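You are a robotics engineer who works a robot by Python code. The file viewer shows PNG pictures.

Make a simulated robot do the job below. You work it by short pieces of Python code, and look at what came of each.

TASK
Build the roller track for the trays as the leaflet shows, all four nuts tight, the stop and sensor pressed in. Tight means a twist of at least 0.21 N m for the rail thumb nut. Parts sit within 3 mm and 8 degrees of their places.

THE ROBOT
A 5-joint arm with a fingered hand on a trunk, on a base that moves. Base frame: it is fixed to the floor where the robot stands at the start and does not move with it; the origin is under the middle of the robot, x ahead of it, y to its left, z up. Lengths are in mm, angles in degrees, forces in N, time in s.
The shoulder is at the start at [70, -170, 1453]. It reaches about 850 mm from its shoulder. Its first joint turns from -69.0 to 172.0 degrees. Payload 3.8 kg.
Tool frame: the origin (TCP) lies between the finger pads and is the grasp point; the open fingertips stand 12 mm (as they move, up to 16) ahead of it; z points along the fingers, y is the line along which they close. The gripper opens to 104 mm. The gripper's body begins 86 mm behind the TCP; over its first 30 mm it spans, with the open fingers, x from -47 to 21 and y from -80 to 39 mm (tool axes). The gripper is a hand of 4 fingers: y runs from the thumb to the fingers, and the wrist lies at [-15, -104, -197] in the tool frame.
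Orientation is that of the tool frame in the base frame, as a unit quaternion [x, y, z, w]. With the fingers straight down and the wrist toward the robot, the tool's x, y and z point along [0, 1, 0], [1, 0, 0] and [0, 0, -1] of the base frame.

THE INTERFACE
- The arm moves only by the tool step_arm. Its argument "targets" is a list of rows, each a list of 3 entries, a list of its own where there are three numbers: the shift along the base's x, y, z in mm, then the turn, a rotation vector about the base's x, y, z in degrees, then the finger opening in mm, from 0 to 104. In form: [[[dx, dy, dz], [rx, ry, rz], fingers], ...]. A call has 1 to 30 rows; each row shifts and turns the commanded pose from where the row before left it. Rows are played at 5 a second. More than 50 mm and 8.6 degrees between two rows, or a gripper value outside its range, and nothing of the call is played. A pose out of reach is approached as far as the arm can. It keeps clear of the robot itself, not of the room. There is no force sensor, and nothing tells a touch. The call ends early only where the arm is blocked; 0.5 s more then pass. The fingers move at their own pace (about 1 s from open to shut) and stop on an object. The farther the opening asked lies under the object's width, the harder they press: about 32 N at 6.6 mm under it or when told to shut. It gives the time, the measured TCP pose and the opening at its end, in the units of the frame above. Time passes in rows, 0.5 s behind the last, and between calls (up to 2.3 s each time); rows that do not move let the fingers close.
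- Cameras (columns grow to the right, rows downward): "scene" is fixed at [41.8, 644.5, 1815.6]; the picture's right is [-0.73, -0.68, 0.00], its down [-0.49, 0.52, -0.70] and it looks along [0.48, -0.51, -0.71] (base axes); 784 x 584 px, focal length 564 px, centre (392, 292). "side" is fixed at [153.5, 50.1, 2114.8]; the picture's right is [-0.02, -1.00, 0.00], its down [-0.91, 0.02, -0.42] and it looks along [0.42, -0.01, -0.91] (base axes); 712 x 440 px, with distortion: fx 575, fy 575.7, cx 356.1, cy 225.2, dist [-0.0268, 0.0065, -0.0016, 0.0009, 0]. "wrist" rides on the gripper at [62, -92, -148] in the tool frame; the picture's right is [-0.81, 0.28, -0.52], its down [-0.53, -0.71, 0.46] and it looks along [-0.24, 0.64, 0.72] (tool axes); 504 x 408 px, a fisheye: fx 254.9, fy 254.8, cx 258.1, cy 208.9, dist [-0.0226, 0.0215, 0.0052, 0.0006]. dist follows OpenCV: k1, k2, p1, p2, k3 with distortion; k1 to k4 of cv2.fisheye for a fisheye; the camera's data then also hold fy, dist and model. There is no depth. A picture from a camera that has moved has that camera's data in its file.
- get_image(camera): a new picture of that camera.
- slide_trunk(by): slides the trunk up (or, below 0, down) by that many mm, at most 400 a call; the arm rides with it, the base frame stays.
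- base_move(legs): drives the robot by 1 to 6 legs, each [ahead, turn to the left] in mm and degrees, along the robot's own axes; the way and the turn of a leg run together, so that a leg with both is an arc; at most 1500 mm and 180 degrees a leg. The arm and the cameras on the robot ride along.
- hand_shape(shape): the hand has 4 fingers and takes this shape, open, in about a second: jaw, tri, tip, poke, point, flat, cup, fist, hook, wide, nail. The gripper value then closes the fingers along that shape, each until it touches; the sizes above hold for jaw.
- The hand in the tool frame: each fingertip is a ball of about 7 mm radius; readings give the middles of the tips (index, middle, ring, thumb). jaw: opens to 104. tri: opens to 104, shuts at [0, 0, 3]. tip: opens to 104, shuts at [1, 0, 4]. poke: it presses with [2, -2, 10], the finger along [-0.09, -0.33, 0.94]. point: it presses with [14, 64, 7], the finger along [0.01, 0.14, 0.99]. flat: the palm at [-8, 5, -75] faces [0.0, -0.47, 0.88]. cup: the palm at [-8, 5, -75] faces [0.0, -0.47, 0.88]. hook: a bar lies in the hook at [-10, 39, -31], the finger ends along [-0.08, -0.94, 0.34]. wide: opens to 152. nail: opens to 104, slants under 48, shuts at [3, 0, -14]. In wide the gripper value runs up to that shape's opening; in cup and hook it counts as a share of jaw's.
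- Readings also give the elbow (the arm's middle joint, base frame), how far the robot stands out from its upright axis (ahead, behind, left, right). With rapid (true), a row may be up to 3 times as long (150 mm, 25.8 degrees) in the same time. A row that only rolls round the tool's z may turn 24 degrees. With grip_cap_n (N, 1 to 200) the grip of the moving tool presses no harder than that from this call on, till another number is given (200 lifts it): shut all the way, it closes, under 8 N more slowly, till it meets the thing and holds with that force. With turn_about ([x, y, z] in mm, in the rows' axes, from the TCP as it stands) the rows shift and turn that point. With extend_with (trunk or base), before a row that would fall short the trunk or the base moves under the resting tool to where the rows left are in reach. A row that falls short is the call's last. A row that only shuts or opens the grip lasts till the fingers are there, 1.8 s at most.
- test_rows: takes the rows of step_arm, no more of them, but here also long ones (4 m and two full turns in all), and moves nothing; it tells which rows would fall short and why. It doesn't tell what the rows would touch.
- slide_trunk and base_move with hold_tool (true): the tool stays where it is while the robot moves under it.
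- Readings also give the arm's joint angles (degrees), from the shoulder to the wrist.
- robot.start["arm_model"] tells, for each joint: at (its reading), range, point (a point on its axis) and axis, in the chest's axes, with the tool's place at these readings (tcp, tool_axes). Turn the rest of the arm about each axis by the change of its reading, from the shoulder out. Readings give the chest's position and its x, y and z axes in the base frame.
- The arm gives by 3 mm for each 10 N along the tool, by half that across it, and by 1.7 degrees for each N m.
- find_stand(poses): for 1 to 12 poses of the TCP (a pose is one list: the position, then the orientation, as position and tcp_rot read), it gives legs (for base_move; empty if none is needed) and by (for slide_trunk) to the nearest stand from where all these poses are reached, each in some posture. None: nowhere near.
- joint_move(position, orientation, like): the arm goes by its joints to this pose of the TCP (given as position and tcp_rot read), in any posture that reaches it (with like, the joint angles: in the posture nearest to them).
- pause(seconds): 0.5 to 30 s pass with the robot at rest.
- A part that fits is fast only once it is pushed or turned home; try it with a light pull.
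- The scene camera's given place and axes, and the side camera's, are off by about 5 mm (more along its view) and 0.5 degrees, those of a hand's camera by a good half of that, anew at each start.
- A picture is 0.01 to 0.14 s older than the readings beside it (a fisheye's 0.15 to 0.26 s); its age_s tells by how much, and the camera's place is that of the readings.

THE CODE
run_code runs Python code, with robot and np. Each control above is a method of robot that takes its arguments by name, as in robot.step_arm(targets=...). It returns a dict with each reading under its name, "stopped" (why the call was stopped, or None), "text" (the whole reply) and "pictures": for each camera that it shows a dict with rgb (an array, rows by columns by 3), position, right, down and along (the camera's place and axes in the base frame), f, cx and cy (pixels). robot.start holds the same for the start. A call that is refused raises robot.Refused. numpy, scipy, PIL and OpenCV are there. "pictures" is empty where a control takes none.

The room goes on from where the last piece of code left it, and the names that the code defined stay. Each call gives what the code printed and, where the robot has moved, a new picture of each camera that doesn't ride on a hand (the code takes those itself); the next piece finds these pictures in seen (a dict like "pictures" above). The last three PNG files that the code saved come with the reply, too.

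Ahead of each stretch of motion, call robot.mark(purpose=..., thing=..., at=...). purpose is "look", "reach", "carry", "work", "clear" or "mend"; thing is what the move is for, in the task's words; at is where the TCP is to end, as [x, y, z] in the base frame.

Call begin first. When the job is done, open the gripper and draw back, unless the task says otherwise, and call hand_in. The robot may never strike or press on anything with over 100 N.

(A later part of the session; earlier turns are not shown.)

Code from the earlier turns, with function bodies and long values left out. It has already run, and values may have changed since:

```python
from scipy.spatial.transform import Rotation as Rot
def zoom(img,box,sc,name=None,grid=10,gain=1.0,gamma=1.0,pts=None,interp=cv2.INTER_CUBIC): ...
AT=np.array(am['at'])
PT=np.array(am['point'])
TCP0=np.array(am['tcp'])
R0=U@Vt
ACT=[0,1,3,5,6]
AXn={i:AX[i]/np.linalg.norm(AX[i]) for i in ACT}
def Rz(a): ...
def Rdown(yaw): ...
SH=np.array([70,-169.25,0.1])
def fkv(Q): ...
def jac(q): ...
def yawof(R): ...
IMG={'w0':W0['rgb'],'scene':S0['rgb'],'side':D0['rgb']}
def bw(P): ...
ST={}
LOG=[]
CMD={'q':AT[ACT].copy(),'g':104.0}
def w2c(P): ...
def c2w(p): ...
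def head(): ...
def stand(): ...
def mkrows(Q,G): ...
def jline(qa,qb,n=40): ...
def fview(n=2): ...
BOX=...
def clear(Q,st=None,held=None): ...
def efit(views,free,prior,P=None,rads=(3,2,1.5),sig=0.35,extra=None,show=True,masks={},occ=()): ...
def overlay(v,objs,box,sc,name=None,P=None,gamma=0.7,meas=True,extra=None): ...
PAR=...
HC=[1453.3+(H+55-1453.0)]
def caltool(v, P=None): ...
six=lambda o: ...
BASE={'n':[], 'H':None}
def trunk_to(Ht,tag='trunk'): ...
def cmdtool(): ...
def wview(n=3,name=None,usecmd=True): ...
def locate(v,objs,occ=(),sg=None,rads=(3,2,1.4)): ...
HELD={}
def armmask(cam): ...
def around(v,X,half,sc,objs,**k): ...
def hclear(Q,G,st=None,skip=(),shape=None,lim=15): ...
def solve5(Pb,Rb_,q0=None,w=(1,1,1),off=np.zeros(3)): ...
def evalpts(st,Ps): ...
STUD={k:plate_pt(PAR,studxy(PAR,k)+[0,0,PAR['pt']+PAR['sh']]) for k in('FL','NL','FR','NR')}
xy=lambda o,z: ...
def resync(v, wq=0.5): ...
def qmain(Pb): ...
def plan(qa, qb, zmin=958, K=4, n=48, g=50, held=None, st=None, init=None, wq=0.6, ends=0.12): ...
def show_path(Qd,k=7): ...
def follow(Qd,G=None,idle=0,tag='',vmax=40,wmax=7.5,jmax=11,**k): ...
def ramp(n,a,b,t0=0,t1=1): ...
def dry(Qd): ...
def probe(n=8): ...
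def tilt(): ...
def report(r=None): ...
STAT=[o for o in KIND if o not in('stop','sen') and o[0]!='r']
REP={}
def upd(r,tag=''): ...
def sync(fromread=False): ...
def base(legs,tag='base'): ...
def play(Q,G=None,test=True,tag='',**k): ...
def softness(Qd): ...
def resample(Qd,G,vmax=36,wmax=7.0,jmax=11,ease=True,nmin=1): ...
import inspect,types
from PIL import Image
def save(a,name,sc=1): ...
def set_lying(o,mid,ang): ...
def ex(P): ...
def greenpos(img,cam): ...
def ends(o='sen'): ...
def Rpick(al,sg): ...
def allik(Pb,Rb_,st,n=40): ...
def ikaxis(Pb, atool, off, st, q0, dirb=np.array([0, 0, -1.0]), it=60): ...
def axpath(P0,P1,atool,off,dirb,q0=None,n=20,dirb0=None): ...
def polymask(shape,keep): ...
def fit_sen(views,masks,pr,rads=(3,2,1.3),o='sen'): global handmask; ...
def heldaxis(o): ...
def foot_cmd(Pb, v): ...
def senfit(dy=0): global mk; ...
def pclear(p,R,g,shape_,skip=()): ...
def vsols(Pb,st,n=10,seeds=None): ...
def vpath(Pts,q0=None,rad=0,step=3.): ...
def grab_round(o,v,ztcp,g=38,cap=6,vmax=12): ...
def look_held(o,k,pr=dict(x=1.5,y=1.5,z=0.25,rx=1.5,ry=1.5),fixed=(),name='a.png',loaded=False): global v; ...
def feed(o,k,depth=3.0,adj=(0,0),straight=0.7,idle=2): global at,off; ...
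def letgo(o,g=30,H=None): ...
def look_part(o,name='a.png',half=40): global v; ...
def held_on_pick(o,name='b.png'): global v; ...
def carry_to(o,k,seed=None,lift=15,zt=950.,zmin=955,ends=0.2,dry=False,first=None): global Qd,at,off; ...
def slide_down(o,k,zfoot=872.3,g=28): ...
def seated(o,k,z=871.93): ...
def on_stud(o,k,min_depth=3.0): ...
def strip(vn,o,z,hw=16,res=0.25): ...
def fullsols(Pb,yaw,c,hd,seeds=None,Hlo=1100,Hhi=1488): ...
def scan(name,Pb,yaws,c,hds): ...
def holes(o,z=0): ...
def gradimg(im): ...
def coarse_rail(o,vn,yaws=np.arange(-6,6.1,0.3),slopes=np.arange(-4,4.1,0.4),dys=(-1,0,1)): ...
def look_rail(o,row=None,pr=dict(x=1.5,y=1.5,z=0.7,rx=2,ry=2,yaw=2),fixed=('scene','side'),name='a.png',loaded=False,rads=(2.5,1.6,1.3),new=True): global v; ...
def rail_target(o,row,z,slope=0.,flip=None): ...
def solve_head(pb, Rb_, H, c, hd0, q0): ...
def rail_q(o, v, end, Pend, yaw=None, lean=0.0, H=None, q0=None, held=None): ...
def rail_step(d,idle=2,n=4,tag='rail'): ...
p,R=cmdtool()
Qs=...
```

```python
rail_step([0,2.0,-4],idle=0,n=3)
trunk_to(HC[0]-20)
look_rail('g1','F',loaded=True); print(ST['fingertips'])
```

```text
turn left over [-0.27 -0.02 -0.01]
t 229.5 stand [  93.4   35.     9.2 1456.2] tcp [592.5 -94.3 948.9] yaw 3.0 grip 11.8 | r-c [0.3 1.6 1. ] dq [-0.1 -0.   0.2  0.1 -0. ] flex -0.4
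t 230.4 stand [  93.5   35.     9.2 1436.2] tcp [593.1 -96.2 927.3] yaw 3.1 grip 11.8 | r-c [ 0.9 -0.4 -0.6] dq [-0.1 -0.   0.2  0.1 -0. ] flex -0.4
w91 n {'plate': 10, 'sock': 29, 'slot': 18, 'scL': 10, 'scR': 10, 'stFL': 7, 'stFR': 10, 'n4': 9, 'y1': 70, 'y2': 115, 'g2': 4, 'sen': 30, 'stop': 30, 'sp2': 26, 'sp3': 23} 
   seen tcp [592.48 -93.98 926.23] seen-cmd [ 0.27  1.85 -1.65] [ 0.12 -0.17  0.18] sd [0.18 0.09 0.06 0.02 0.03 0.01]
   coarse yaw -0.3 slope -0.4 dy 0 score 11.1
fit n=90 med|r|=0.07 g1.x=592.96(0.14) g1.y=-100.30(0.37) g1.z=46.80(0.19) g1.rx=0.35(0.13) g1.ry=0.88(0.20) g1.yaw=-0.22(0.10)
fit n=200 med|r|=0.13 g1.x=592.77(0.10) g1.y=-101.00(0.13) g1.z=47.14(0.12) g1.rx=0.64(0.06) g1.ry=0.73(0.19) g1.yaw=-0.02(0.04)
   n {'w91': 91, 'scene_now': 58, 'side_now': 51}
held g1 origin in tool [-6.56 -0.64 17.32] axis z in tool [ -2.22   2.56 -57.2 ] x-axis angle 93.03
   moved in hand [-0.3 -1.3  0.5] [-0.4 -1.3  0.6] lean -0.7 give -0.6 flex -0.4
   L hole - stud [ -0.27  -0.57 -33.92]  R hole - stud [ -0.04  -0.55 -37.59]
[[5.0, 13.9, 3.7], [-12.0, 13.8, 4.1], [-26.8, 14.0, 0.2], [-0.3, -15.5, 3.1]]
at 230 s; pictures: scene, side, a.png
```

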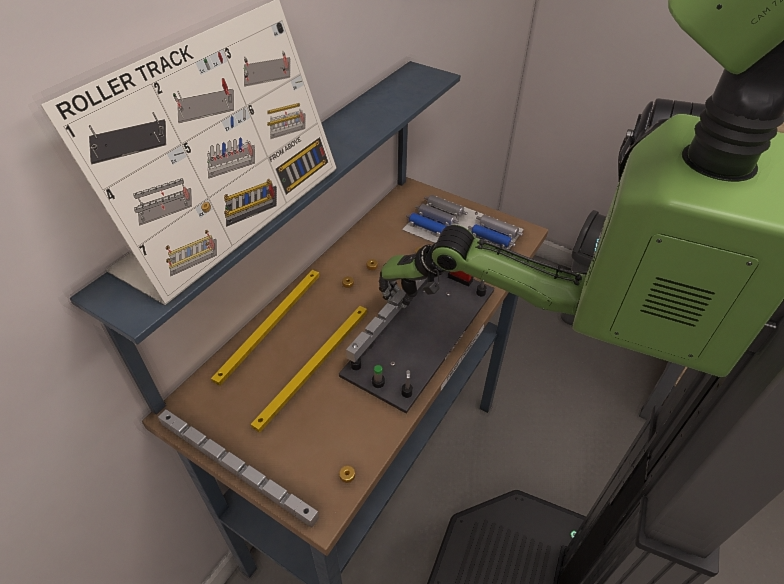

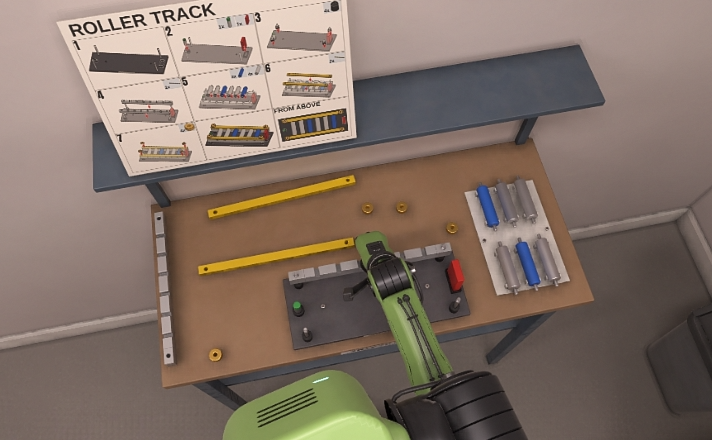

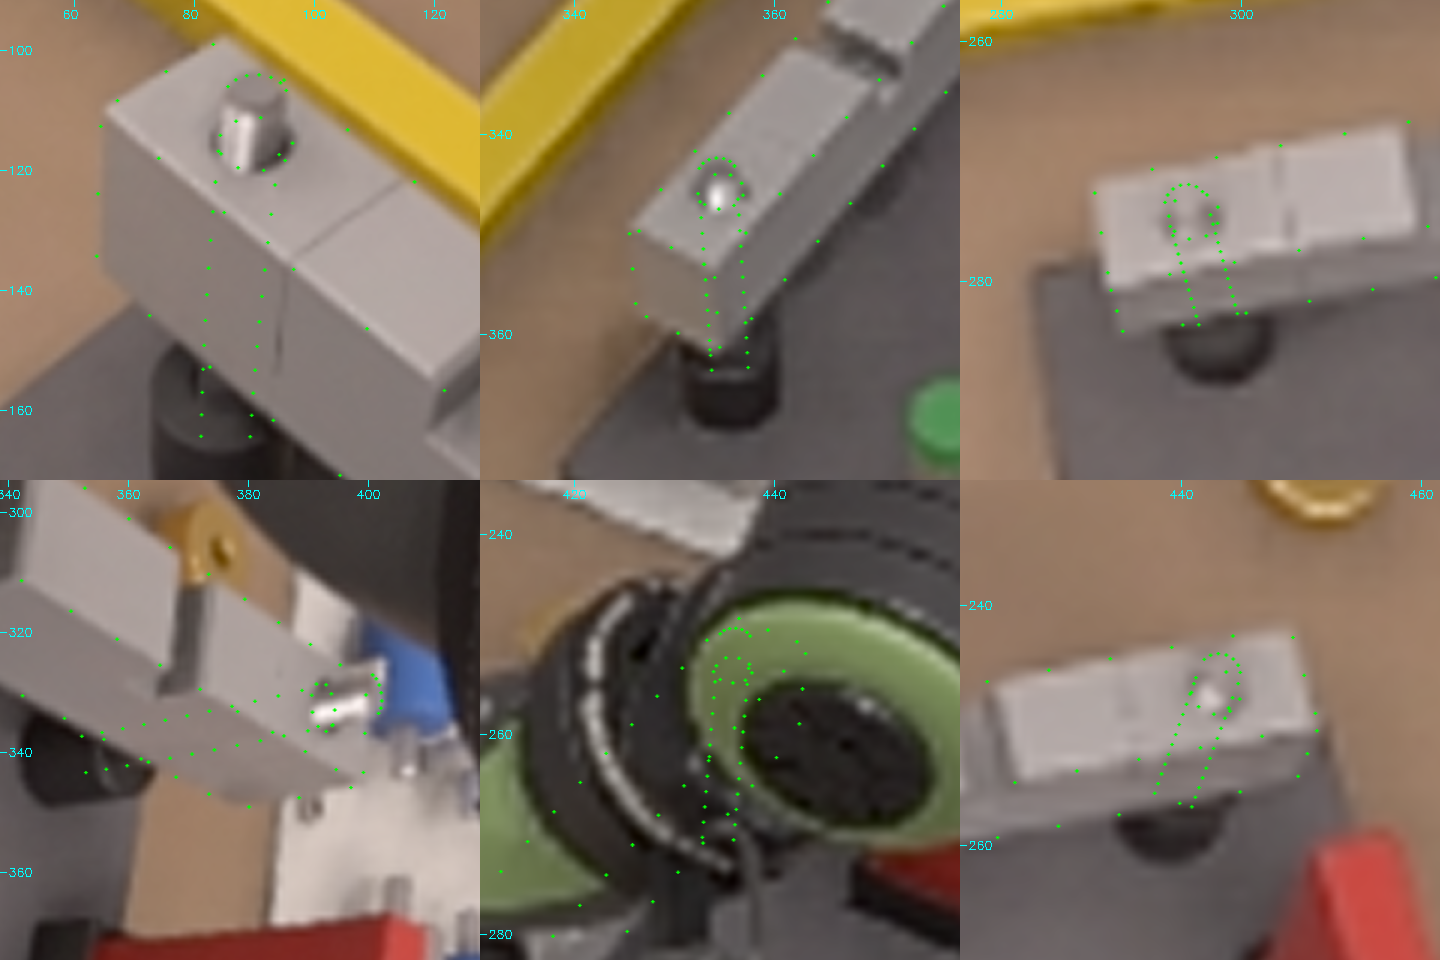

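```python
trunk_to(HC[0]-20.7)
hs=look_rail('g1','F',loaded=True); print(ST['fingertips'],hs)
```

```text
t 231.2 stand [  93.3   35.2    9.2 1415.5] tcp [593.2 -95.5 909.6] yaw 3.0 grip 11.6 | r-c [1.  0.3 2.4] dq [-0.   0.1  0.8 -0.3 -0. ] flex 0.0
w92 n {'plate': 9, 'sock': 27, 'slot': 23, 'scL': 10, 'scR': 10, 'stFL': 15, 'stFR': 7, 'n4': 4, 'y1': 87, 'y2': 115, 'sen': 22, 'stop': 22, 'sp2': 9, 'sp3': 9} 
   seen tcp [592.59 -93.82 909.96] seen-cmd [0.39 2.01 2.78] [ 0.14 -0.45  0.15] sd [0.16 0.08 0.06 0.02 0.03 0.01]
   coarse yaw -0.0 slope -0.8 dy 0 score 10.8
fit n=93 med|r|=0.09 g1.x=593.01(0.13) g1.y=-100.59(0.38) g1.z=31.04(0.19) g1.rx=-0.15(0.14) g1.ry=0.52(0.20) g1.yaw=-0.18(0.10)
fit n=228 med|r|=0.13 g1.x=592.90(0.10) g1.y=-100.95(0.12) g1.z=31.29(0.12) g1.rx=0.00(0.05) g1.ry=0.25(0.19) g1.yaw=-0.07(0.04)
   n {'w92': 90, 'scene_now': 58, 'side_now': 80}
held g1 origin in tool [-6.69 -0.7  16.91] axis z in tool [ -1.56   2.39 -57.23] x-axis angle 93.06
   moved in hand [ 0.  -0.1 -1.5] [-0.2 -0.1  2.3] lean -0.3 give 2.4 flex 0.0
   L hole - stud [ -0.02  -0.51 -51.6 ]  R hole - stud [ -0.04  -0.51 -51.62]
[[5.0, 13.9, 3.7], [-12.0, 13.8, 4.1], [-28.0, 14.3, 0.2], [-0.3, -15.5, 3.1]] [array([593.08,  64.11, 893.24]), array([ 592.71, -266.02,  893.21])]
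at 231 s; pictures: scene, side, a.png
```

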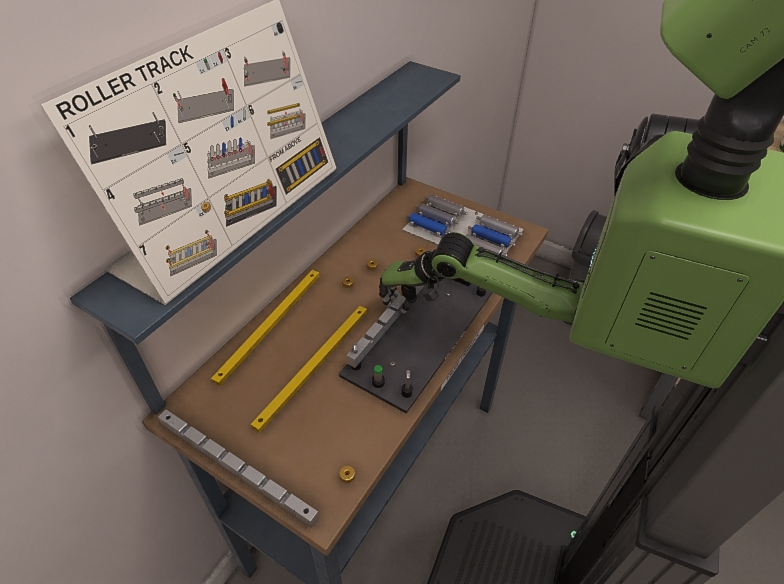

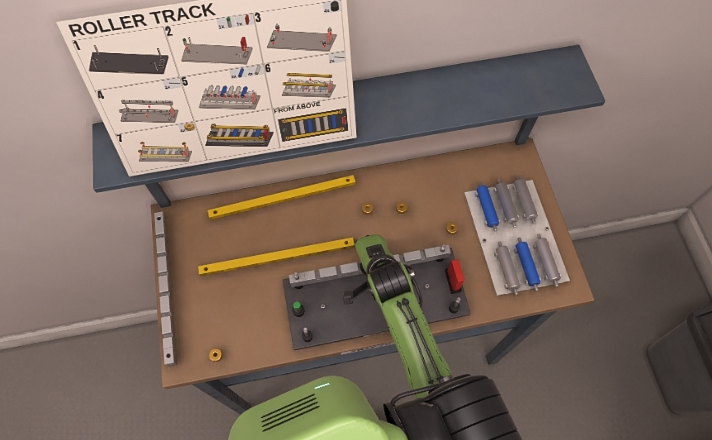

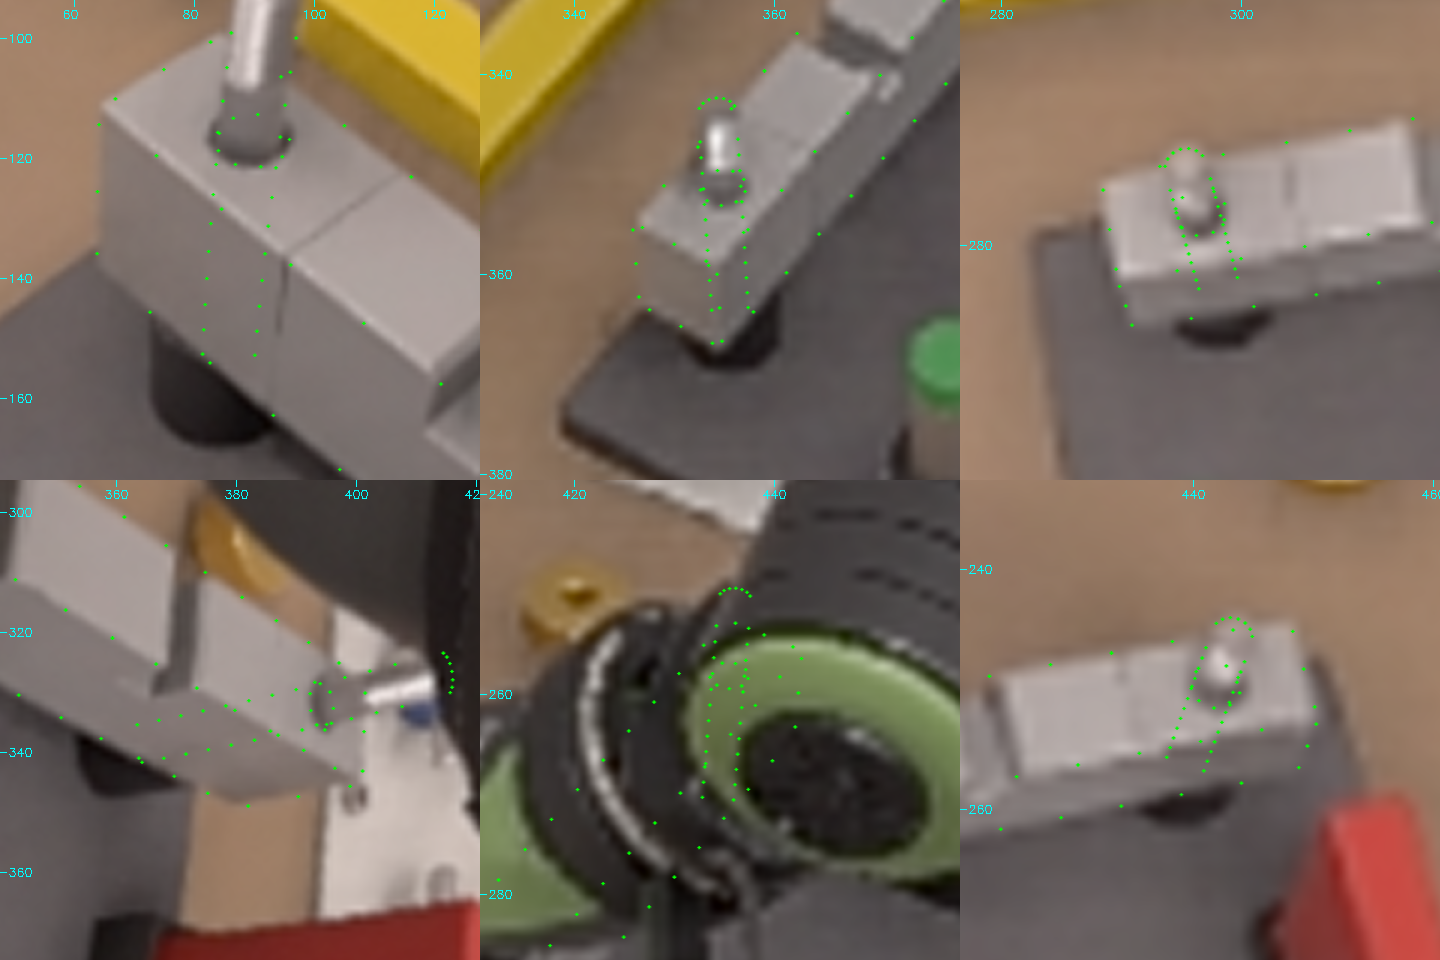

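```python
for o,vs in(('sp1',['w68','w69','w70','w71','w86']),('sp2',['w85','w86','w87']),('sp3',['w79','w80','w81','w86'])):
    P2=dict(PAR); efit({k:[o] for k in vs},[o+'.x',o+'.y',o+'.z','sph','spr'],{o+'.x':0.5,o+'.y':0.5,o+'.z':3,'sph':3,'spr':1},P=P2,rads=(3,2,1.4),occ=('stFL','stNL','stFR'))
im=np.hstack([around('w71',np.r_[STUD['NL'][:2],882],40,6,['sp1','stNL','plate'],meas=False),around('w81',np.r_[STUD['FR'][:2],882],40,6,['sp3','stFR','plate'],meas=False),around('w60',xy('sp1',0)*0+[614,271,870],30,8,['n1'],meas=False)])
im2=np.hstack([zoom(IMG['w63'],(200,250,260,310),8,gamma=0.5),zoom(IMG['w80'],(200,250,260,310),8,gamma=0.5),zoom(IMG['w74'],(200,250,260,310),8,gamma=0.5)])
Image.fromarray(np.vstack([im,im2])).save('a.png')
```

```text
fit n=159 med|r|=0.19 sp1.x=469.28(0.04) sp1.y=65.00(0.05) sp1.z=9.30(0.52) sph=22.24(0.58) spr=10.71(0.04)
fit n=104 med|r|=0.09 sp2.x=592.68(0.34) sp2.y=65.12(0.33) sp2.z=11.32(0.86) sph=18.85(0.26) spr=10.73(0.06)
fit n=136 med|r|=0.14 sp3.x=593.06(0.09) sp3.y=-265.46(0.15) sp3.z=10.71(0.32) sph=18.27(0.20) spr=10.92(0.05)
at 231 s; pictures: a.png
```

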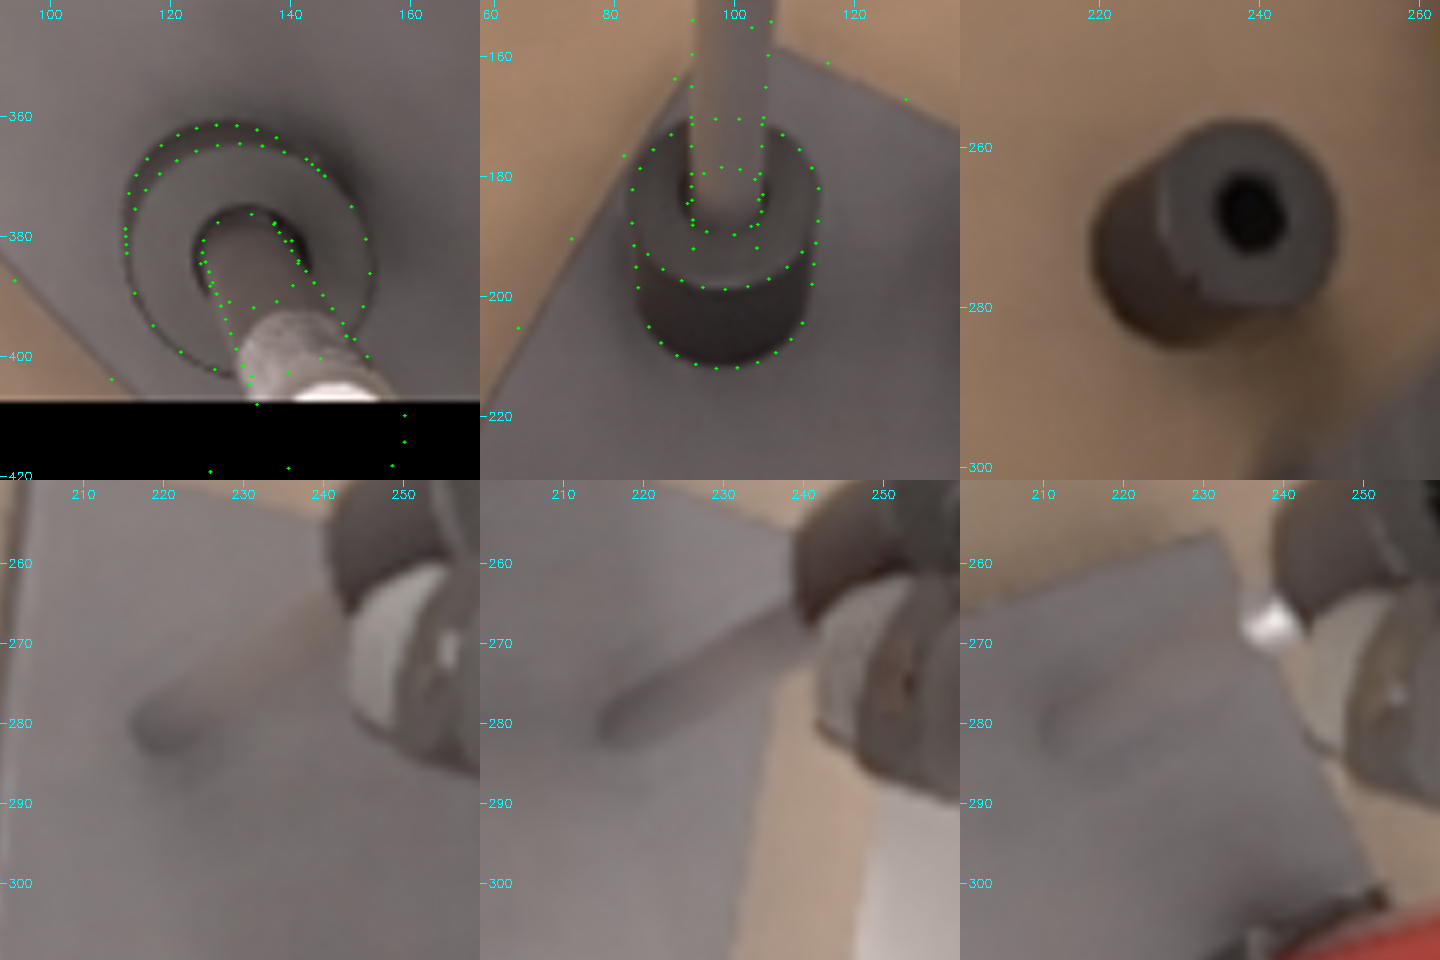

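```python
c0=stand()[:2]
scan('N',np.r_[469.1,-100.3,972],[2.5],c0,range(9,24,3))
scan('N',np.r_[469.1,-100.3,972],[2.5],c0-[60,0],range(3,15,3))
Pg=np.r_[xy('g2',0)[:2]+[-1.5,0],PAR['zb']+15.2]; yg=PAR['g2.yaw']
for hd in(86,90,94,98):
    (qg,Hg),=fullsols(Pg,yg,c0,hd)[:1]; print(hd,qg.round(),round(Hg),[clear(qg,np.r_[c0,hd,Hg+d]) for d in(0,50,100)],hclear(qg,32,np.r_[c0,hd,Hg],shape='jaw',lim=30))
print({k:(np.array(a).tolist(),np.array(b).tolist()) for k,(a,b) in BOX.items()})
```

```text
N yaw 2.5 hd 9 H1454 [-24, 8, 127, -67, 12] s1.07 {}
N yaw 2.5 hd 12 H1449 [-26, 12, 129, -67, 18] s1.02 {}
N yaw 2.5 hd 15 H1440 [-28, 17, 131, -68, 25] s0.96 {}
N yaw 2.5 hd 18 H1428 [-31, 22, 134, -69, 33] s0.88 {}
N yaw 2.5 hd 21 H1414 [-34, 29, 137, -71, 42] s0.77 {}
86 [-53.  91.  87.   5.  88.] 1319 [{'shelf': 32, 'bench': 39, 'leaf': 46}, {'shelf': 20, 'bench': 89, 'leaf': 34}, {'shelf': 6, 'leaf': 23}] {'g2': 5.2, 'bench': 3.9}
90 [-53.  84.  83.   7.  84.] 1344 [{'shelf': 34, 'bench': 39, 'leaf': 49}, {'shelf': 22, 'bench': 89, 'leaf': 35}, {'shelf': 6, 'leaf': 23}] {'g2': 5.2, 'bench': 3.9}
94 [-53.  78.  79.   9.  81.] 1368 [{'shelf': 36, 'bench': 39, 'leaf': 54}, {'shelf': 24, 'bench': 89, 'leaf': 37}, {'shelf': 6, 'leaf': 23}] {'g2': 5.2, 'bench': 3.9}
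98 [-52.  72.  73.  11.  78.] 1391 [{'shelf': 38, 'bench': 39, 'leaf': 59}, {'shelf': 24, 'bench': 89, 'leaf': 40}, {'shelf': 6, 'leaf': 23}] {'g2': 5.2, 'bench': 3.9}
{'shelf': ([725.0, -585.0, 1175.0], [900.0, 395.0, 1210.0]), 'postL': ([850.0, 335.0, 860.0], [890.0, 385.0, 1180.0]), 'postR': ([850.0, -575.0, 860.0], [890.0, -525.0, 1180.0]), 'wall': ([890.0, -2000.0, 0.0], [1200.0, 2000.0, 2500.0]), 'bench': ([428.0, -585.0, 800.0], [880.0, 392.0, 862.0]), 'leaf0': ([735.0, -100.0, 1205.0], [880.0, 330.0, 1253.0]), 'leaf1': ([750.0, -100.0, 1253.0], [880.0, 330.0, 1301.0]), 'leaf2': ([765.0, -100.0, 1301.0], [880.0, 330.0, 1349.0]), 'leaf3': ([780.0, -100.0, 1349.0], [880.0, 330.0, 1397.0]), 'leaf4': ([795.0, -100.0, 1397.0], [880.0, 330.0, 1445.0]), 'leaf5': ([810.0, -100.0, 1445.0], [880.0, 330.0, 1493.0])}
at 231 s; pictures: none, as the robot has not moved
```

```python
letgo('grey rail',34)
HELD.pop('g1')
robot.mark(purpose='reach',thing='grey rail',at=bw(Pg).round(0).tolist())
p,R=cmdtool(); Qd=vpath([p+[0,0,66]]); follow(Qd,34,idle=1,tag='rise')
v=wview(); fview(); locate(v,STAT,occ=('g1',))
efit({v:['g1'],'scene_now':['g1'],'side_now':['g1']},six('g1'),{'g1.x':1,'g1.y':1,'g1.z':2,'g1.rx':1,'g1.ry':0.3,'g1.yaw':1},masks={c+'_now':armmask(c) for c in('scene','side')}); print(holes('g1'))
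sts=np.array([np.r_[c0,h,HC[0]] for h in np.linspace(9,92,40)]); print(hclear(np.tile(CMD['q'],(40,1)),34,sts,lim=25),clear(np.tile(CMD['q'],(40,1)),sts))
base([(0,92-stand()[2])])
(qg,Hg),=fullsols(Pg,yg,stand()[:2],stand()[2])[:1]; print(qg,Hg)
Qd=plan(CMD['q'],qg,zmin=915,g=34); show_path(Qd); print(hclear(Qd,34,lim=25),clear(Qd),softness(Qd).min())
```

```text
t 232.7 stand [  93.4   34.9    9.2 1415.5] tcp [592.1 -95.6 905.7] yaw 3.1 grip 32.8 | r-c [-0.2 -0.3 -1.5] dq [-0.1 -0.   0.1  0.2 -0.1] flex 0.2
t 233.8 stand [  93.4   34.9    9.2 1415.5] tcp [592.9 -95.7 972.9] yaw -2.0 grip 32.8 | r-c [ 0.6 -0.3 -0.3] dq [-0.2  0.1  0.4  0.1  0.5] flex 0.1
w93 n {'plate': 16, 'sock': 30, 'slot': 29, 'scL': 10, 'scR': 10, 'stFL': 15, 'stFR': 14, 'n2': 12, 'n4': 41, 'y1': 107, 'y2': 118, 'g2': 8, 'sen': 33, 'stop': 35, 'sp1': 20, 'sp2': 10, 'sp3': 10} 
   seen tcp [591.49 -94.93 972.85] seen-cmd [-0.79  0.41 -0.33] [ 0.34 -0.3  -0.19] sd [0.17 0.1  0.07 0.02 0.03 0.01]
fit n=237 med|r|=0.13 g1.x=593.00(0.10) g1.y=-100.89(0.11) g1.z=31.10(0.18) g1.rx=0.02(0.07) g1.ry=-0.12(0.17) g1.yaw=-0.05(0.04)
[array([593.13,  64.17, 893.09]), array([ 592.87, -265.96,  892.99])]
{'stFL': 17.8} {}
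sync [-1.1  0.5 -0.4] off sheet [ 0.7  1.  -0.4]
t 237.8 stand [  93.6   34.    90.9 1415.5] tcp [293.7 508.  971.5] yaw 80.1 grip 32.8 | r-c [ 0.4 -1.7 -1.2] dq [-0.2 -0.   0.4  0.1  0.1] flex -0.1
[-52.94  83.07  82.31   7.12  83.83] 1348.4416935125091
[[294, 509, 973], [345, 482, 958], [402, 451, 946], [462, 423, 937], [521, 401, 931], [579, 381, 931], [648, 363, 944]]
{} {'shelf': 15, 'leaf': 33} 0.8801790227366656
at 238 s; pictures: scene, side
```

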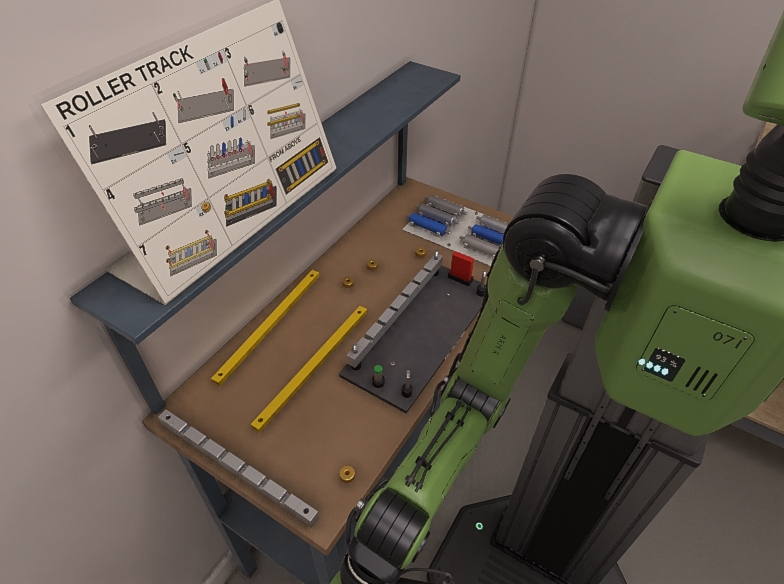

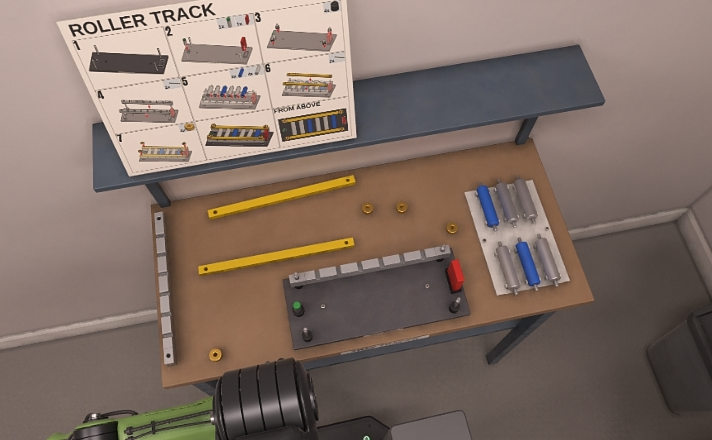

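```python
fview(3); IMG['scene_free3']=IMG['scene_now']; IMG['side_free3']=IMG['side_now']
STAT.append('g1'); STAT.remove('g2')
follow(Qd,ramp(len(Qd),34,32),idle=1,tag='over g2',vmax=34)
v=wview(); fview(); locate(v,STAT,occ=('g2',))
efit({v:['g2']},['g2.x','g2.y','g2.yaw'],{'g2.x':2,'g2.y':2,'g2.yaw':1}); p,R=caltool(v); print(p,yawof(R),ST['fingertips'])
overlay(v,STAT+['g2'],(0,0,504,408),2,'a.png',meas=False)
```

```text
TEST: would fall short: row 10 (row 10: the arm can't take that pose from this posture; short by 12.0 mm and 1.0 degrees; no clear posture reaches the last pose from here; it does with the tool turned by [9.0, 12.0, 0.0] degrees about the base axes; with extend_with the robot looks for a place from which the rows are in reach)
fingert
Traceback (most recent call last):
  File "code166", line 3, in <module>
    follow(Qd,ramp(len(Qd),34,32),idle=1,tag='over g2',vmax=34)
    ~~~~~~^^^^^^^^^^^^^^^^^^^^^^^^^^^^^^^^^^^^^^^^^^^^^^^^^^^^^
RuntimeError: short
at 238 s; pictures: scene, side
```

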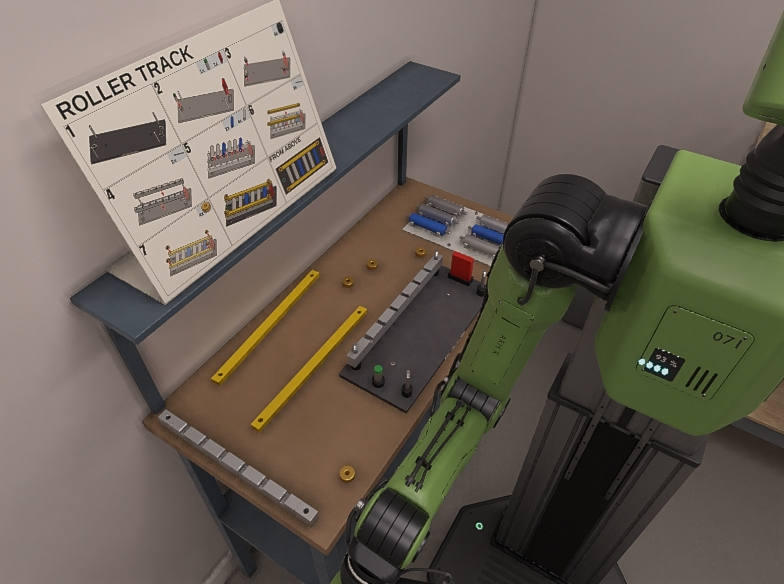

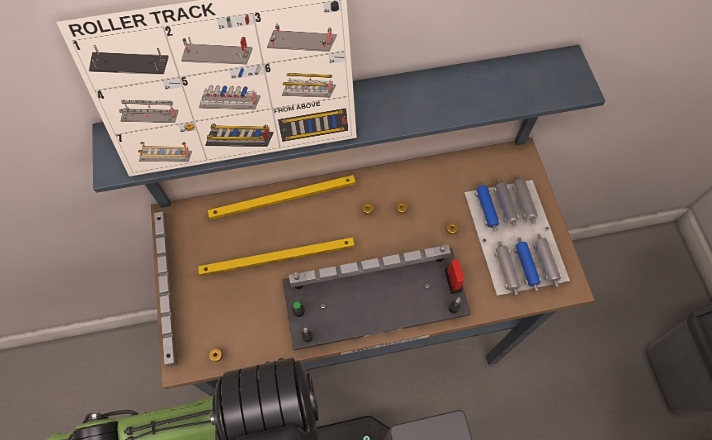

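```python
Q,G=resample(Qd,np.full(len(Qd),32.),vmax=34); print(Q.round(0))
def tst(Q,g=32,full=False):
    r=robot.test_rows(targets=mkrows(Q,np.full(len(Q),g))); t=r['text'].split('\n')[0]; return t if full else t[:150]
print(tst(Q,full=True))
for n in(20,30):
    Q2=Qd[np.linspace(0,len(Qd)-1,n+1).round().astype(int)[1:]]; t=tst(Q2); print(n,t); 
    if 'row ' in t and not t.startswith('every'): i=int(t.split('row ')[1].split()[0].strip(',(')); print(Q2[i-2].round(),Q2[i-1].round())
```

```text
[[ -3.  10. 116. -76.  15.]
 [ -8.  15. 117. -70.  19.]
 [-13.  21. 118. -63.  24.]
 [-18.  27. 118. -57.  30.]
 [-23.  34. 116. -50.  37.]
 [-28.  42. 114. -43.  44.]
 [-32.  50. 111. -36.  52.]
 [-37.  57. 107. -29.  59.]
 [-41.  65. 102. -20.  66.]
 [-45.  71.  97. -12.  73.]
 [-49.  77.  90.  -3.  78.]
 [-52.  81.  85.   4.  82.]
 [-53.  83.  82.   7.  84.]]
every row is in reach
20 would fall short: row 16 (row 16: the arm can't take that pose from this posture; short by 12.0 mm and 1.0 degrees; no clear posture reaches the last 
[-41.  65. 102. -20.  66.] [-44.  70.  98. -14.  71.]
30 would fall short: row 24 (row 24: the arm can't take that pose from this posture; short by 9.0 mm and 1.0 degrees; no clear posture reaches the last p
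[-42.  67. 101. -18.  68.] [-44.  70.  98. -14.  71.]
at 238 s; pictures: scene, side
```

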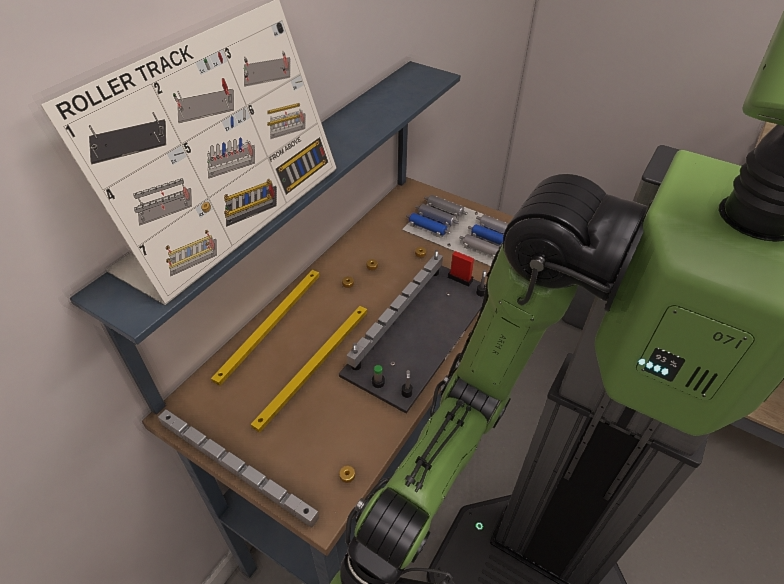

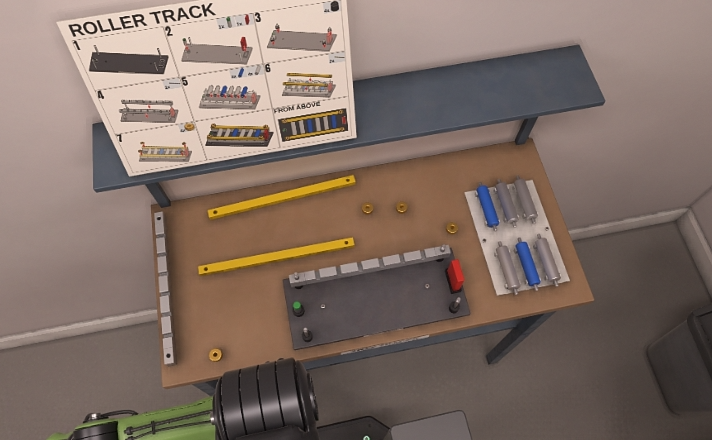

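```python
def normal(q,wr=3.0):
    p,R,Jp,Jr=jac(q); J=np.vstack([Jp,wr*Jr]); U,S,Vt=np.linalg.svd(J); n=U[:,-1]; return n*np.sign(n[2]+1e-9)
def accept(Qpre,q,d,g=None):
    g=CMD['g'] if g is None else g
    rows=mkrows(np.vstack([Qpre,q]) if len(Qpre) else [q],np.full(len(Qpre)+1,g)); rows[-1][0]=(np.array(rows[-1][0])+ST['Rc']@d).tolist()
    return robot.test_rows(targets=rows)['text'].startswith('every')
for i in(1,3,5,7,8,9,10,12):
    n=normal(Q[i]); u=n[:3]/np.linalg.norm(n[:3]); ds=np.arange(-8,8.1,1.0); ok=[accept(Q[:i][::3],Q[i],u*d) for d in ds]
    print(i,Q[i].round(),n.round(2),''.join('#' if o else '.' for o in ok))
print(BASE,ST['pc'],head())
```

```text
1 [ -8.  15. 117. -70.  19.] [ 0.   -0.28  0.07  0.76  0.17  0.55] #################
3 [-18.  27. 118. -57.  30.] [ 0.08 -0.2   0.1   0.69  0.43  0.53] ###############..
5 [-28.  42. 114. -43.  44.] [ 0.23 -0.08  0.05  0.54  0.72  0.36] #################
7 [-37.  57. 107. -29.  59.] [-0.39 -0.02  0.15 -0.29 -0.85 -0.14] ############.....
8 [-41.  65. 102. -20.  66.] [-0.47 -0.03  0.32 -0.18 -0.8  -0.08] ..#########......
9 [-45.  71.  97. -12.  73.] [-0.51  0.    0.49 -0.14 -0.69 -0.07] ....#####........
10 [-49.  77.  90.  -3.  78.] [-0.53  0.08  0.62 -0.18 -0.53 -0.11] ...######........
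12 [-53.  83.  82.   7.  84.] [-0.49  0.2   0.69 -0.31 -0.34 -0.18] ....##...........
{'n': [(86.4, 49.4, np.float64(101.44926690536447))], 'H': None, 'fix': False, 'prior': array([85.38, 51.42])} [  85.79   50.61 1415.49] 101.44926690536445
at 238 s; pictures: scene, side
```

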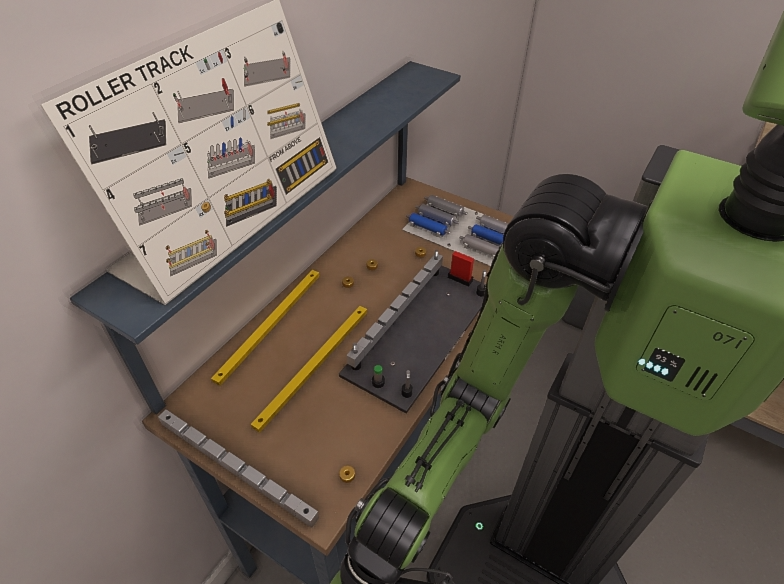

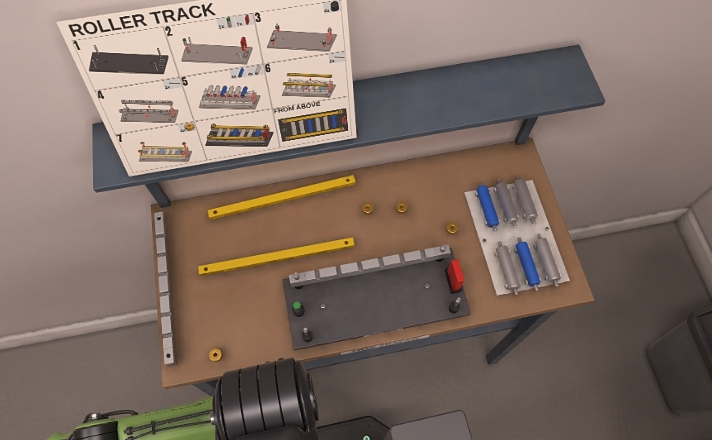

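```python
print(AT,PT,TCP0,R0,SH,AXn)
D=[]; seen_=set()
for t,s_,qc in LOG:
    key=tuple(s_['joint angles'])+tuple(s_['position'])
    if key in seen_: continue
    seen_.add(key); M=np.array(s_['chest axes'],float).T; U,_,Vt=np.linalg.svd(M); M=U@Vt
    cp=np.array(s_['chest position'],float)
    D.append((np.array(s_['joint angles'])[ACT],M.T@(np.array(s_['position'])-cp),M.T@Rot.from_quat(s_['tcp_rot']).as_matrix(),cp[2]-s_['pc'][2]))
QD=np.array([d[0] for d in D]); PD=np.array([d[1] for d in D]); RD=np.array([d[2] for d in D]); print(len(D),'chest z read - HC',np.mean([d[3] for d in D]),np.std([d[3] for d in D]))
p,R,_,_=fkv(QD); e=PD-p; er=np.degrees(Rot.from_matrix(RD@np.swapaxes(R,1,2)).as_rotvec()); print(e.mean(0),e.std(0),er.mean(0),er.std(0))
```

```text
[-53.01  75.86   0.   115.12   0.   -25.13  75.86] [[  70.  -100.     0.1]
 [  70.  -169.2    0.1]
 [  50.1 -268.   -14.8]
 [  21.6 -498.4  -73.4]
 [  80.8 -487.1 -147.3]
 [ 201.8 -407.8 -274.7]
 [ 234.9 -407.8 -318.6]] [ 306.2 -392.9 -472. ] [[ 0.  1. -0.]
 [ 1. -0. -0.]
 [-0. -0. -1.]] [  70.   -169.25    0.1 ] {0: array([ 0., -1.,  0.]), 1: array([-0.6,  0. ,  0.8]), 3: array([ 0.77, -0.24,  0.58]), 5: array([ 0.77, -0.24,  0.58]), 6: array([ 0.6, -0. , -0.8])}
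156 chest z read - HC -0.44841175428759983 1.1050113486779927
[ 0.18 -0.47 -0.19] [0.86 0.83 0.89] [ 0.01  0.01 -0.  ] [0.07 0.08 0.07]
at 238 s; pictures: none, as the robot has not moved
```

```python
src='''
def upd(r,tag=''):
    REP['last']=r
    for k in ['position','tcp_rot','grip_width','fingertips','joint angles','chest position','chest axes','robot x, y, heading','clock','shape','elbow','stands out','trunk travel left (down, up)']:
        if k in r: ST[k]=r[k]
    M=np.array(ST['chest axes'],float).T
    rec=(ST['chest position'][0],ST['chest position'][1],np.degrees(np.arctan2(M[1,0]-M[0,1],M[0,0]+M[1,1])))
    fresh=not BASE['n']; pw=c2w(CMD['p'])
    if fresh: BASE['off']=np.array([0,0,-0.6])
    if fresh or (np.abs(np.array(rec[:2])-BASE['n'][-1][:2]).max()>0.45 and np.hypot(M[0,2],M[1,2])<0.001): BASE['n'].append(rec)
    m=np.mean(BASE['n'],0); ST['Rc']=Rz(m[2])
    if BASE.get('prior') is not None: m[:2]=(m[:2]*len(BASE['n'])+BASE['prior']*1.5)/(len(BASE['n'])+1.5)
    ST['pc']=np.array([m[0],m[1],HC[0]])+BASE['off']
    if not fresh: CMD['p']=np.r_[w2c(pw)[:2],CMD['p'][2]]
    ST['q']=np.array(ST['joint angles'])[ACT]; ST['p']=np.array(ST['position'],float); ST['R']=Rot.from_quat(ST['tcp_rot']).as_matrix()
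    LOG.append((tag,dict(ST),CMD['q'].copy()))
    return r
def shift_chest(dc):
    # dc in the chest's axes; the commanded pose in the room stays
    d=ST['Rc']@np.array(dc,float); BASE['off']=BASE.get('off',np.zeros(3))+d; ST['pc']=ST['pc']+d; CMD['p']=CMD['p']-dc
def rows_ok(Q,G=None):
    Q=Q[:30]; return robot.test_rows(targets=mkrows(Q,np.full(len(Q),CMD['g']) if G is None else G))['text'].split('\\n')[0]
def autofit(Q,q=None):
    # find the shift along the sheet's normal at q (default: the stiffest row) in the middle of what the arm accepts
    if q is None: q=Q[np.argmax([np.linalg.norm(normal(x)[:3]) for x in Q])]
    n=normal(q); u=n[:3]/np.linalg.norm(n[:3]); ds=np.arange(-5,5.1,0.5); ok=[]
    for d in ds: shift_chest(u*d); ok.append(rows_ok(Q).startswith('every')); shift_chest(-u*d)
    print('accepted',''.join('#' if o else '.' for o in ok),u.round(2))
    if any(ok): d=ds[np.array(ok)].mean(); shift_chest(u*d); print('chest shifted',(u*d).round(2))
    return any(ok)
'''
open('lib6.py','w').write(src); exec(src)
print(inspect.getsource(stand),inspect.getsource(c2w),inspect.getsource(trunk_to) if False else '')
BASE['off']=np.zeros(3)
Q,G=resample(Qd,np.full(len(Qd),32.),vmax=30); autofit(Q); print(stand())
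```

```text
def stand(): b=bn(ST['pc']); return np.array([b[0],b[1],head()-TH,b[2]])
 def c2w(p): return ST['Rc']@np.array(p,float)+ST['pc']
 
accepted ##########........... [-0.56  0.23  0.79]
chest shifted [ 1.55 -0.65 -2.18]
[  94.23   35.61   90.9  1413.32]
at 238 s; pictures: scene, side
```

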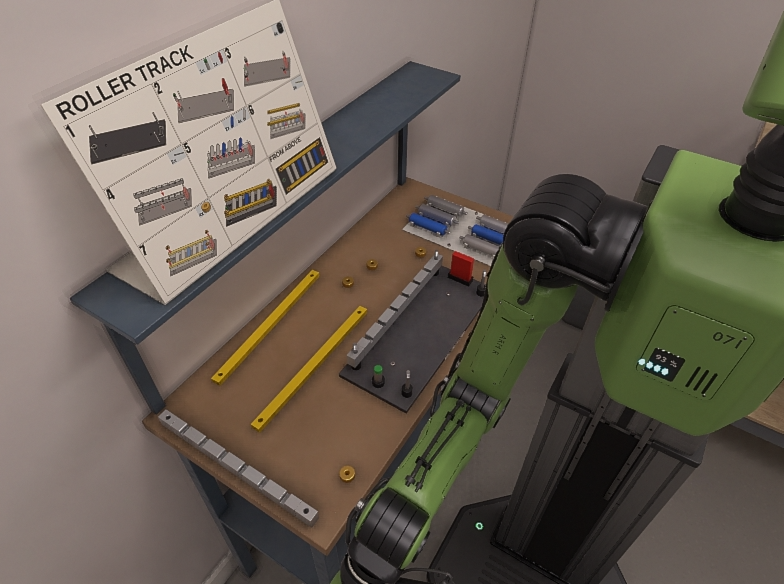

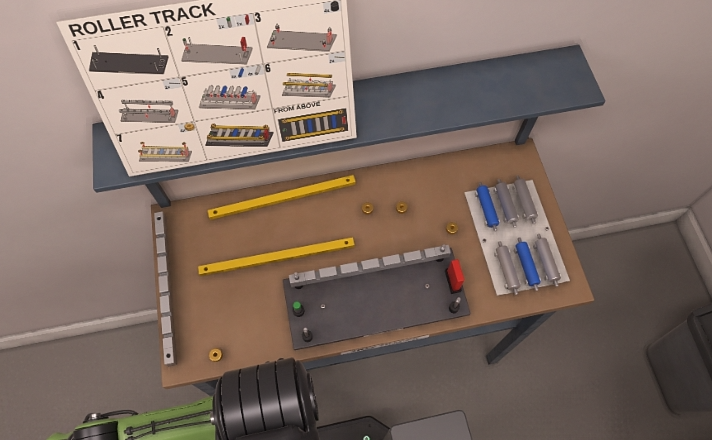

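```python
(qg,Hg),=fullsols(Pg,yg,stand()[:2],stand()[2])[:1]; print(qg,Hg)
Qd=plan(CMD['q'],qg,zmin=915,g=34); print(clear(Qd))
follow(Qd,ramp(len(Qd),34,32),idle=1,tag='over g2',vmax=30)
v=wview(); fview(); locate(v,STAT,occ=('g2',))
efit({v:['g2']},['g2.x','g2.y','g2.yaw'],{'g2.x':2,'g2.y':2,'g2.yaw':1}); p,R=caltool(v); print(p,yawof(R),ST['fingertips'])
overlay(v,STAT+['g2'],(0,0,504,408),2,'a.png',meas=False)
```

```text
Traceback (most recent call last):
  File "code171", line 1, in <module>
    (qg,Hg),=fullsols(Pg,yg,stand()[:2],stand()[2])[:1]; print(qg,Hg)
             ~~~~~~~~^^^^^^^^^^^^^^^^^^^^^^^^^^^^^^
  File "code147", line 5, in fullsols
    q,h,ok=ik6(pr,R,q0,1400.,it=40); q[4]=(q[4]+180)%360-180
           ~~~^^^^^^^^^^^^^^^^^^^^^
  File "code4", line 26, in ik6
    e=np.r_[p-pp-[0,0,h],300*Rot.from_matrix(R@RR.T).as_rotvec()]
      ~~~~~^^^^^^^^^^^^^^^^^^^^^^^^^^^^^^^^^^^^^^^^^^^^^^^^^^^^^^
ValueError: all the input arrays must have same number of dimensions, but the array at index 0 has 1 dimension(s) and the array at index 1 has 2 dimension(s)
at 238 s; pictures: none, as the robot has not moved
```

```python
used=set()
for k,f in list(globals().items()):
    if isinstance(f,types.FunctionType) and f.__globals__ is globals():
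        used|={n for n in f.__code__.co_names if n in globals() and not callable(globals()[n]) and not isinstance(globals()[n],types.ModuleType)}
print(sorted(used))
```

```text
['ACT', 'AT', 'AT7', 'AXn', 'BASE', 'BOX', 'BW', 'CAL', 'CMD', 'DIMS', 'EZ', 'FA', 'GRAD', 'HC', 'HELD', 'HI', 'IMG', 'KIND', 'KNOWN', 'LAST', 'LO', 'LOG', 'MASKF', 'MEAS', 'MOUNT_P', 'MOUNT_R', 'NV', 'OBS', 'PAR', 'PINH', 'PT', 'PTS', 'Qd', 'R0', 'R00', 'RD', 'REP', 'RF', 'RN', 'SH', 'SHT', 'SL', 'ST', 'STAT', 'STUD', 'T', 'TCP0', 'TH', 'TIPOBS', 'TRI', 'UA', 'VD', 'VERT', 'VIEW', 'VSIG', 'WK', 'WT', 'X', 'YP', 'ZG', 'a_', 'at', 'cl_scale', 'left', 'mk', 'off', 'ps', 'rng', 'robot', 's', 'sf', 'v', 'x', 'yaws', 'zc']
at 238 s; pictures: none, as the robot has not moved
```

```python
RD=np.array([[0,1.,0],[1,0,0],[0,0,-1]]); print(yawof(Rdown(30)))
(qg,Hg),=fullsols(Pg,yg,stand()[:2],stand()[2])[:1]; print(qg,Hg)
Qd=plan(CMD['q'],qg,zmin=915,g=34); print(clear(Qd))
follow(Qd,ramp(len(Qd),34,32),idle=1,tag='over g2',vmax=30)
v=wview(); fview(); locate(v,STAT,occ=('g2',))
efit({v:['g2']},['g2.x','g2.y','g2.yaw'],{'g2.x':2,'g2.y':2,'g2.yaw':1}); p,R=caltool(v); print(p,yawof(R),ST['fingertips'])
overlay(v,STAT+['g2'],(0,0,504,408),2,'a.png',meas=False)
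```

```text
29.999999999999996
[-52.94  82.78  82.39   7.04  83.54] 1349.7342439530278
{'shelf': 17, 'leaf': 33}
t 241.2 stand [  93.7   35.6   90.9 1413.3] tcp [646.2 361.7 939.9] yaw 90.1 grip 32.1 | r-c [-2.1 -1.3 -0.8] dq [ 0.4 -0.5 -0.1  0.1 -0.7] flex -0.3
w94 n {'n1': 12, 'y1': 23} 
   seen tcp [648.58 362.69 941.24] seen-cmd [ 0.25 -0.32  0.51] [-0.01 -0.02 -0.03] sd [0.28 0.3  0.29 0.07 0.07 0.06]
fit n=98 med|r|=0.29 g2.x=651.38(0.15) g2.y=363.25(0.06) g2.yaw=89.77(0.03)
[648.58 362.69 941.24] 89.89318237563984 [[5.9, 22.9, 4.4], [-11.4, 23.5, 4.5], [-27.7, 24.0, 0.2], [0.5, -23.4, 2.8]]
at 241 s; pictures: scene, side, a.png
```

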